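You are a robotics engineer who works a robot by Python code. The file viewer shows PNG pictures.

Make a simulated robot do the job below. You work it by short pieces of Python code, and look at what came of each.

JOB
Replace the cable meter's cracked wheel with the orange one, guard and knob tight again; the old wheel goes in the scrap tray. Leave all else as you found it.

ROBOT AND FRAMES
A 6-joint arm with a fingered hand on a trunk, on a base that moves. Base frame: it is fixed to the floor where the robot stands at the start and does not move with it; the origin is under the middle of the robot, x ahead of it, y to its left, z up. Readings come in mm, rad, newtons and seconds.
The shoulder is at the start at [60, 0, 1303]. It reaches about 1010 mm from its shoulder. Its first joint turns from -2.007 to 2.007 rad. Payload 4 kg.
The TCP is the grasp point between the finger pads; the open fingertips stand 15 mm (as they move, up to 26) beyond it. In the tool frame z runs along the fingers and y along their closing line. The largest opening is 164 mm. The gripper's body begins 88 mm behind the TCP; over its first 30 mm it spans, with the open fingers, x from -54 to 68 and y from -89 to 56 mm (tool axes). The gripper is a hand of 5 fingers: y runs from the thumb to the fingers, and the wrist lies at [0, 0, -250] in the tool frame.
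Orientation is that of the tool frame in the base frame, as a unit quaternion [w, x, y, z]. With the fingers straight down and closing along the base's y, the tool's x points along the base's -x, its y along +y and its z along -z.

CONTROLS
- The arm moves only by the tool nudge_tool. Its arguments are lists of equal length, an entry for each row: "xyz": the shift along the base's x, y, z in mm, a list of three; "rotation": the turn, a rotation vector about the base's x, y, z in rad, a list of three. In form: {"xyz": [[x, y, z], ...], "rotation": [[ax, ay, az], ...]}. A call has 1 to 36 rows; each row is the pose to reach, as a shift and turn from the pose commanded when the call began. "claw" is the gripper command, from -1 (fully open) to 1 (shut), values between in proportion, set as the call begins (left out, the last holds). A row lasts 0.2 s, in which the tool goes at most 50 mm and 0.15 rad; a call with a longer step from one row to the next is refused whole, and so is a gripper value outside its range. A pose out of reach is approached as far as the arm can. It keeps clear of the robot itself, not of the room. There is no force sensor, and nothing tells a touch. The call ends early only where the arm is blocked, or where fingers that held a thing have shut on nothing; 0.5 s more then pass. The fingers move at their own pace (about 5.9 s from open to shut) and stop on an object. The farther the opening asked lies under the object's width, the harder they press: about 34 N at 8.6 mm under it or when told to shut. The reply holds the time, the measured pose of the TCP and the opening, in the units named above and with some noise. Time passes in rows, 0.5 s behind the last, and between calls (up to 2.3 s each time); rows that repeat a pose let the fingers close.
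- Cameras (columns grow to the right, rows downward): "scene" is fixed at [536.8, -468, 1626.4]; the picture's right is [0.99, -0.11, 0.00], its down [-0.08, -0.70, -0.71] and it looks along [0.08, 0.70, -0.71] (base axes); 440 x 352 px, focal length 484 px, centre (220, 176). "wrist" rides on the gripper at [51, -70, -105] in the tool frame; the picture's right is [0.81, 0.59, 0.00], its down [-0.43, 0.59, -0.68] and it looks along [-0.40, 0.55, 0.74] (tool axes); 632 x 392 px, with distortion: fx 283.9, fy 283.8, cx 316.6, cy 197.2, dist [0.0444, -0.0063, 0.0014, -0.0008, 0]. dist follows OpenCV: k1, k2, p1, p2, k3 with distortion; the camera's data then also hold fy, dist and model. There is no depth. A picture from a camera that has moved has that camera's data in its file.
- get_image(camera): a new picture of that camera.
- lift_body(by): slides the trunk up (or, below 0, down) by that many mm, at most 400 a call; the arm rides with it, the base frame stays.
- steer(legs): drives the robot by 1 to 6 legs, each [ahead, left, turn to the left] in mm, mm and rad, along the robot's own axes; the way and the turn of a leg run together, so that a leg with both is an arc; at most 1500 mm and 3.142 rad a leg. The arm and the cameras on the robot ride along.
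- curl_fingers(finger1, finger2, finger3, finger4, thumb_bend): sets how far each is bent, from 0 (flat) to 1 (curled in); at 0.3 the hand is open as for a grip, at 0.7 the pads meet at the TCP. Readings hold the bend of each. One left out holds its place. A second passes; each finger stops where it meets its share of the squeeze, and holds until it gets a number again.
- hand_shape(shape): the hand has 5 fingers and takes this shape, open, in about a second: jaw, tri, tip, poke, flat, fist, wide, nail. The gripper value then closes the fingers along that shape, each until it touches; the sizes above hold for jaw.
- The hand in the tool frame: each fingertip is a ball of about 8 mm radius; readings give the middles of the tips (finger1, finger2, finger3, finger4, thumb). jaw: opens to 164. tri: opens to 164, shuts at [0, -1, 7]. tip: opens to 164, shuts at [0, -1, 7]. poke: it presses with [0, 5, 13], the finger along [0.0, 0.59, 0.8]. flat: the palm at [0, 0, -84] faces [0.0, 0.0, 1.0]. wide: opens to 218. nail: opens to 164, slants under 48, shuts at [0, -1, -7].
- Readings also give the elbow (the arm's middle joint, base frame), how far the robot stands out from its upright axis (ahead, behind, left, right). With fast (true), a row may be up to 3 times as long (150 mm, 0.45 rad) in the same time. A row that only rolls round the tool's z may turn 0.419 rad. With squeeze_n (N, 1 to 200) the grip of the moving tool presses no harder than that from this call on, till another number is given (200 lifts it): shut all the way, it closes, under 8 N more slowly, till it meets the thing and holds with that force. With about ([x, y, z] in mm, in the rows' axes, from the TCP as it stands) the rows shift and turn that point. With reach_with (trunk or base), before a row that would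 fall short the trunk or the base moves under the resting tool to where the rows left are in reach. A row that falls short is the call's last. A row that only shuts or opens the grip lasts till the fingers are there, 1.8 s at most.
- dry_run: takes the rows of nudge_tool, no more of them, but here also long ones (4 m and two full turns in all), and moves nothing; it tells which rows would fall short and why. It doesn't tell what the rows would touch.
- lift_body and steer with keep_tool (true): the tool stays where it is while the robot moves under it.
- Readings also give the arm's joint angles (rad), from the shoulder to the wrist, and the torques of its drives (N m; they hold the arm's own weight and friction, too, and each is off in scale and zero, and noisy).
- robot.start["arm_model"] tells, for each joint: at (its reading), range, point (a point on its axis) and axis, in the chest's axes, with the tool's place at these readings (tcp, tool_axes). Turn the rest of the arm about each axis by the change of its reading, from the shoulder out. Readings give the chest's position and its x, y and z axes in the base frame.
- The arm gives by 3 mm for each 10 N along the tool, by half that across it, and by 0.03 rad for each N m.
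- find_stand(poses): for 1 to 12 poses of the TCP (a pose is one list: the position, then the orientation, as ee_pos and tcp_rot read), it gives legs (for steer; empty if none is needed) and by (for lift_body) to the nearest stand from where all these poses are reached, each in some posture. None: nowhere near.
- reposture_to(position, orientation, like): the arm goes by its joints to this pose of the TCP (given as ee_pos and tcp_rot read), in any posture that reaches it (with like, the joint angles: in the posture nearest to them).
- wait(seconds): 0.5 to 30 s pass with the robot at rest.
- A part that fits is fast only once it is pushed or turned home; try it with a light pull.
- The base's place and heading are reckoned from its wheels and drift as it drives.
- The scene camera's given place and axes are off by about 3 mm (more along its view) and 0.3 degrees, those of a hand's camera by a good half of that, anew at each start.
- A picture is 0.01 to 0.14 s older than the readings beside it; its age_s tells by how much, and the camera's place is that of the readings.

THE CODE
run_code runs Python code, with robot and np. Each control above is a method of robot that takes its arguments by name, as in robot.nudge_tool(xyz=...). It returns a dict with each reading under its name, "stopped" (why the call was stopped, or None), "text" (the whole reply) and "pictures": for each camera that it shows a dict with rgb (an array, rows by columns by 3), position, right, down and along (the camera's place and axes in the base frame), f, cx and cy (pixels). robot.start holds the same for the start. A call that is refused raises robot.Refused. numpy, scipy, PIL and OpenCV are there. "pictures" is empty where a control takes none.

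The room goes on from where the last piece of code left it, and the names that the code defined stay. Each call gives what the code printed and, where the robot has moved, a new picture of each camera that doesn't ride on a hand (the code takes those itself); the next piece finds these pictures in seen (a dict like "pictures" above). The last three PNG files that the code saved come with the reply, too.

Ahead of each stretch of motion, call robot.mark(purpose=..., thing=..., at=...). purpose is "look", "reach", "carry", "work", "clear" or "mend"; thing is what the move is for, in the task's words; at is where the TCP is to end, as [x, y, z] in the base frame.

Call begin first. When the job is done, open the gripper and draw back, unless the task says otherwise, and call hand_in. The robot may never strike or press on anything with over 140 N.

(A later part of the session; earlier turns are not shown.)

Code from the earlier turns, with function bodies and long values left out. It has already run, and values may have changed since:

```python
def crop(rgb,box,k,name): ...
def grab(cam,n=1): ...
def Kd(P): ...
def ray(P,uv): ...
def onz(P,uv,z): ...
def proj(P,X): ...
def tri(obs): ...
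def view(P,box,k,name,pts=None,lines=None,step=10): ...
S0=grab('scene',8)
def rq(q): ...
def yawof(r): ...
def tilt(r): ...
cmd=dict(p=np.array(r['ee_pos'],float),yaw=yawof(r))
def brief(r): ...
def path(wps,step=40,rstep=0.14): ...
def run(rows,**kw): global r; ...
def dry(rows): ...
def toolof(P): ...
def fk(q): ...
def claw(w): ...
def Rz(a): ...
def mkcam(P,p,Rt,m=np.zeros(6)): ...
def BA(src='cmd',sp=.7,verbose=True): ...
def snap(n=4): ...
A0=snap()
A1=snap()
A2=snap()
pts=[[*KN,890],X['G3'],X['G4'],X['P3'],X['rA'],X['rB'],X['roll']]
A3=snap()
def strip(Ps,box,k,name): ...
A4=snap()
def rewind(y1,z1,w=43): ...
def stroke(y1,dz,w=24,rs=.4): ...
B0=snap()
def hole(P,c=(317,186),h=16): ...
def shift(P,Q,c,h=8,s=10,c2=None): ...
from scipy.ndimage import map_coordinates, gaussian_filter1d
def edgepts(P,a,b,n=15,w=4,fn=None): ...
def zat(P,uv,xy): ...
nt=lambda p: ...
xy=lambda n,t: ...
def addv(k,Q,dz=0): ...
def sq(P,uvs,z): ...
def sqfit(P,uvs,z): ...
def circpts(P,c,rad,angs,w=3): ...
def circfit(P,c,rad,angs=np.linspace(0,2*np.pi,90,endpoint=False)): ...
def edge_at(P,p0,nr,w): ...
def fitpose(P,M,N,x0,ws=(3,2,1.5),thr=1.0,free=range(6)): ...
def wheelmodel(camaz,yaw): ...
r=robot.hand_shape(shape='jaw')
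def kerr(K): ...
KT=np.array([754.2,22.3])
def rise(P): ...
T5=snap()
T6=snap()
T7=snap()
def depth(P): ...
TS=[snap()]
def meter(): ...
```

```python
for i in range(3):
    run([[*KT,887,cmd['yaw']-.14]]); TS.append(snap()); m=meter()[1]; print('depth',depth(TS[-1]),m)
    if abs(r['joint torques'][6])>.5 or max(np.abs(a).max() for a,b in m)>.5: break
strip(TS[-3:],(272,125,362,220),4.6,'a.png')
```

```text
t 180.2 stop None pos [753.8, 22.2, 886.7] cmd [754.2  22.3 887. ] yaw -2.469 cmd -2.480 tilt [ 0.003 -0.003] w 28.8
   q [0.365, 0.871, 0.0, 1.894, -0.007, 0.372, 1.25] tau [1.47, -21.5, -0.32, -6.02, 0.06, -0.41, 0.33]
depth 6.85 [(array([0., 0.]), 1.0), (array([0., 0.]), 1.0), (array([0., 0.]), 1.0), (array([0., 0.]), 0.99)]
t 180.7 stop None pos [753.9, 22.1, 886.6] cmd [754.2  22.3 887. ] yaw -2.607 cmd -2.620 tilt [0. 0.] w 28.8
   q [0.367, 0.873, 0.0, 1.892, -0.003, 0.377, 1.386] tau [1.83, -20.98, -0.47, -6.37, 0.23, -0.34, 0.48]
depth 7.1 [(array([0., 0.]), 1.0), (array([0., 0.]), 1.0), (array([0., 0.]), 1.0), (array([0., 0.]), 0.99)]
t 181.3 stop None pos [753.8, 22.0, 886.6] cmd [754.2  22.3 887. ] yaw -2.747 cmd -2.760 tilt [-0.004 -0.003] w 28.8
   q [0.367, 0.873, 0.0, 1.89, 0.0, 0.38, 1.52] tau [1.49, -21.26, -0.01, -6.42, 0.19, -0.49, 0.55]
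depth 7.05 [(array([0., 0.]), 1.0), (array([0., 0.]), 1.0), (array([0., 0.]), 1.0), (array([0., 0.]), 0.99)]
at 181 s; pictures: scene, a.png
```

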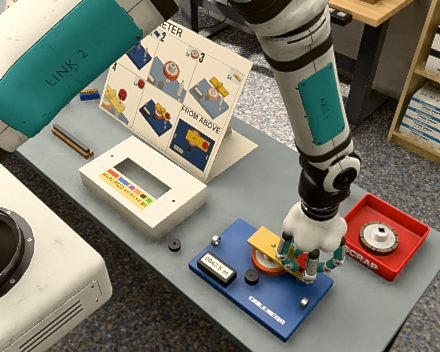

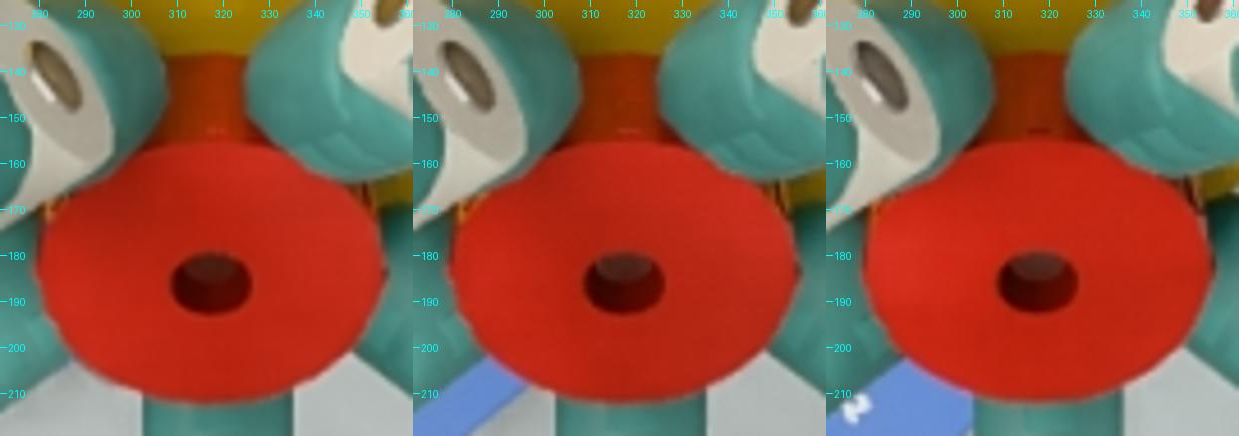

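```python
for i in range(3):
    run([[*KT,887,cmd['yaw']-.16]]); TS.append(snap()); m=meter()[1]; print('depth',depth(TS[-1]),m)
    if abs(r['joint torques'][6])>.72 or max(np.abs(a).max() for a,b in m)>.5: break
strip(TS[-3:],(272,125,362,220),4.6,'a.png')
```

```text
t 182.0 stop None pos [753.5, 22.0, 886.5] cmd [754.2  22.3 887. ] yaw -2.909 cmd -2.920 tilt [ 0.004 -0.004] w 28.8
   q [0.365, 0.873, 0.0, 1.894, -0.009, 0.372, 1.691] tau [0.39, -21.28, -0.12, -7.16, 0.41, -0.72, 0.7]
depth 7.05 [(array([0., 0.]), 1.0), (array([0., 0.]), 1.0), (array([0., 0.]), 1.0), (array([0., 0.]), 0.99)]
t 182.7 stop None pos [753.0, 23.1, 887.8] cmd [754.2  22.3 887. ] yaw -3.056 cmd -3.080 tilt [ 0.002 -0.004] w 27.8
   q [0.365, 0.873, 0.0, 1.892, -0.007, 0.375, 1.84] tau [2.43, -22.16, -0.33, -6.85, 0.26, -0.96, 0.86]
depth 6.85 [(array([0., 0.]), 1.0), (array([0., 0.]), 1.0), (array([0., 0.]), 1.0), (array([0., 0.]), 0.99)]
at 183 s; pictures: scene, a.png
```

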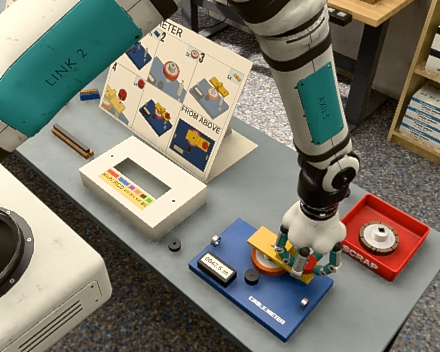

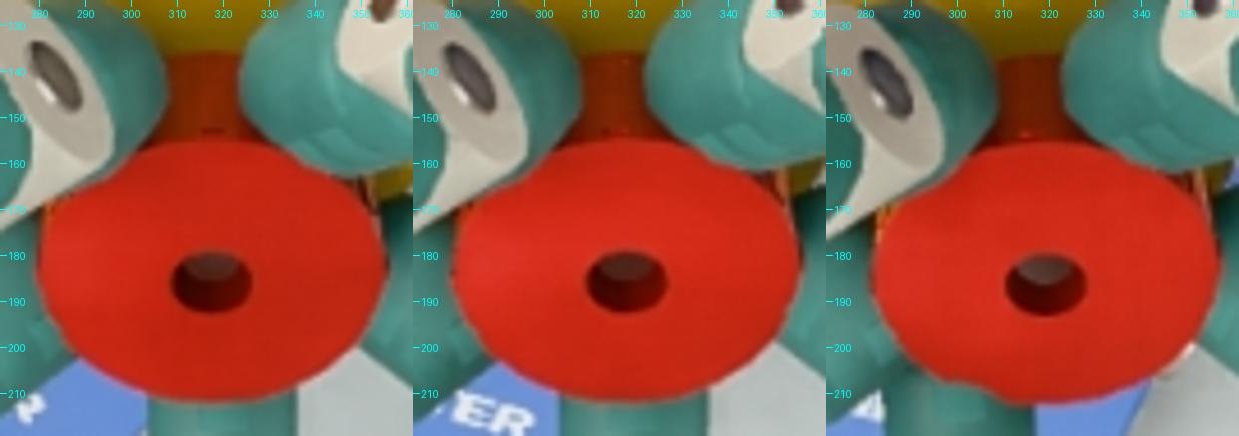

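```python
y=cmd['yaw']
robot.mark(purpose='clear',thing='knob',at=[775,-5,1020])
run([[*KT,887,y]]+path([[*KT,918,y]],step=11).tolist(),claw=claw(43)); Z0=snap()
run(path([[*KT,950,y],[775,-5,1020,y]],step=20),claw=-1); Z1=snap()
print(depth(Z0))
S9=grab('scene',8)
view(Z0,(160,0,460,280),4,'a.png',step=20)
view(Z1,(0,0,632,392),2,'b.png',step=40)
strip([S0,S9],(150,140,440,352),2.6,'c.png')
print([shift(S0,S9,c,7,s=5) for c in [(192,264),(238,220),(284,338),(174,245),(302,222),(344,191),(155,230),(205,180),(393,272)]])
```

```text
t 184.8 stop None pos [753.4, 24.1, 918.6] cmd [754.2  22.3 918. ] yaw -3.078 cmd -3.080 tilt [ 0.004 -0.004] w 42.7
   q [0.363, 0.794, 0.0, 1.925, -0.009, 0.422, 1.864] tau [0.92, -19.57, -0.41, -5.65, -0.08, 0.1, -0.01]
t 186.5 stop None pos [776.5, -2.9, 1021.1] cmd [ 775.   -5. 1020.] yaw -3.078 cmd -3.080 tilt [ 0.004 -0.004] w 133.8
   q [0.431, 0.578, 0.0, 1.939, -0.005, 0.623, 1.791] tau [-0.19, -17.98, -0.6, -6.9, -0.13, 0.13, 0.07]
11.85
[(array([0., 0.]), 1.0), (array([0., 0.]), 1.0), (array([0., 0.]), 1.0), (array([0., 0.]), 0.99), (array([0., 0.]), 1.0), (array([-2.125,  5.   ]), 0.6), (array([-0.125, -0.125]), 1.0), (array([0., 0.]), 1.0), (array([0.25 , 0.125]), 0.96)]
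at 187 s; pictures: scene, a.png, b.png, c.png
```

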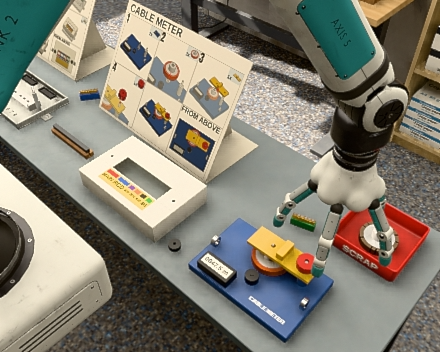

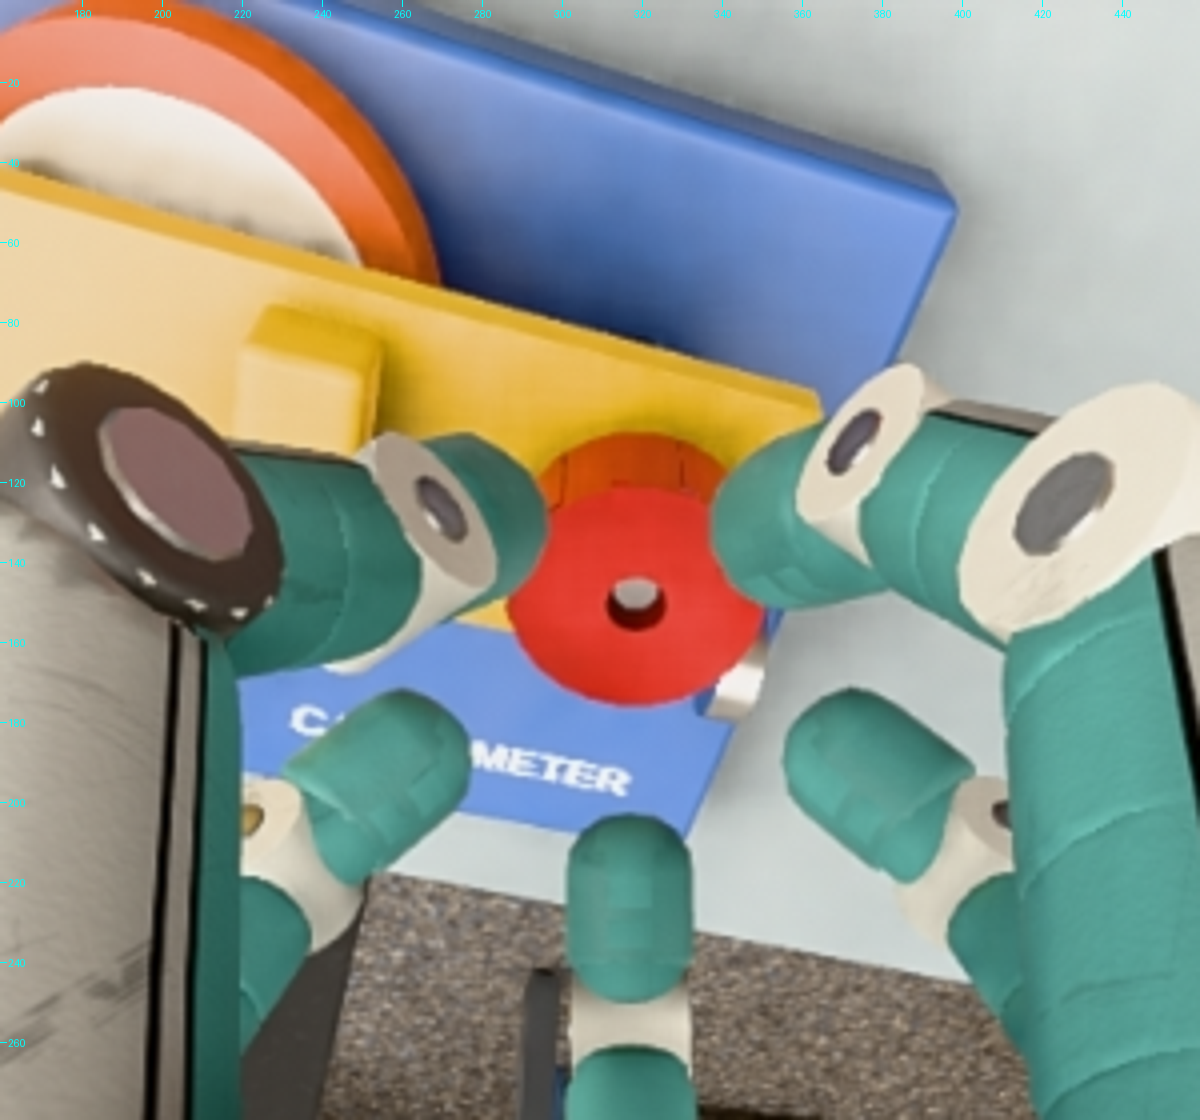

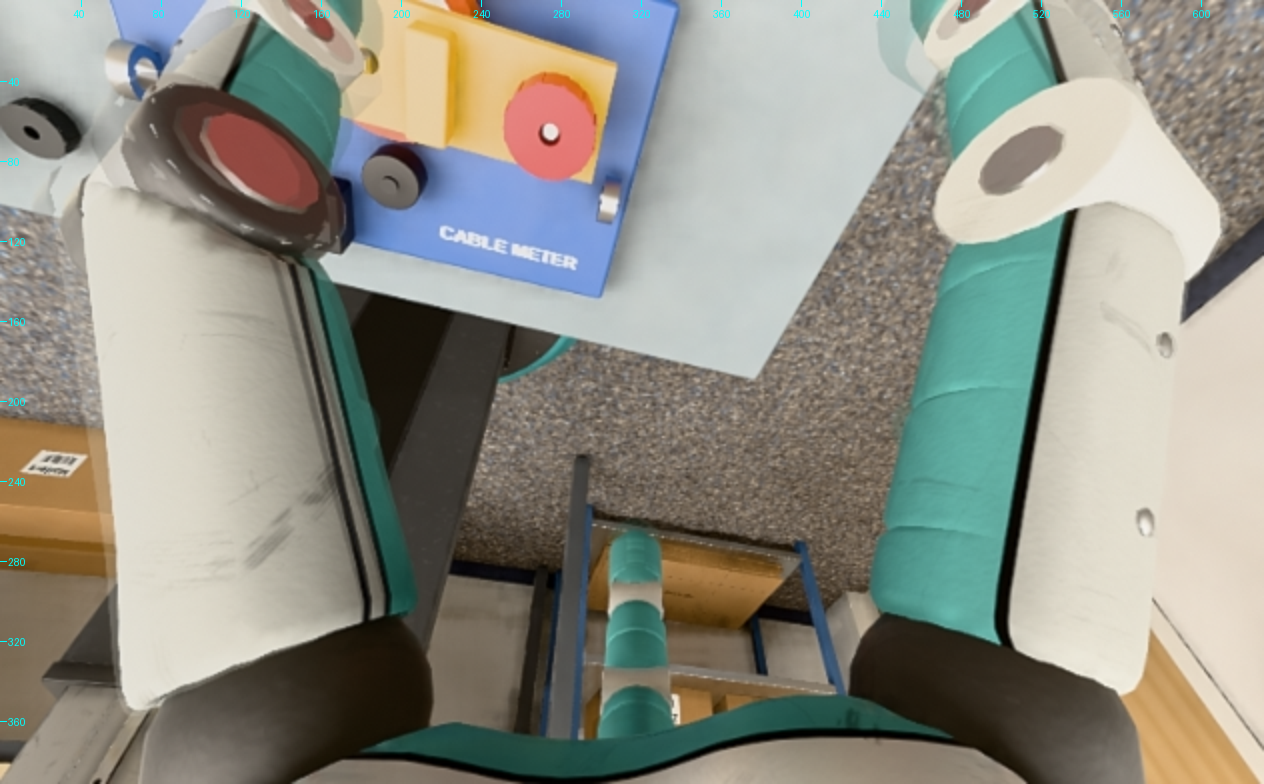

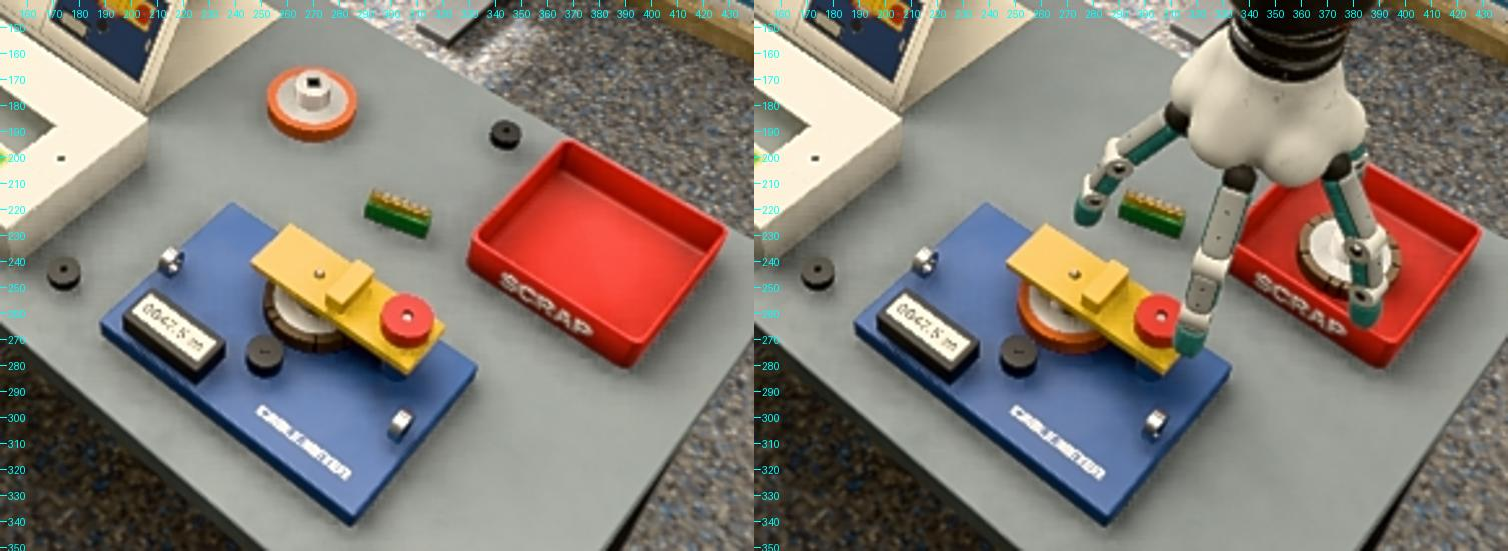

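Request:
hand_in()

```text
Handed in.
```

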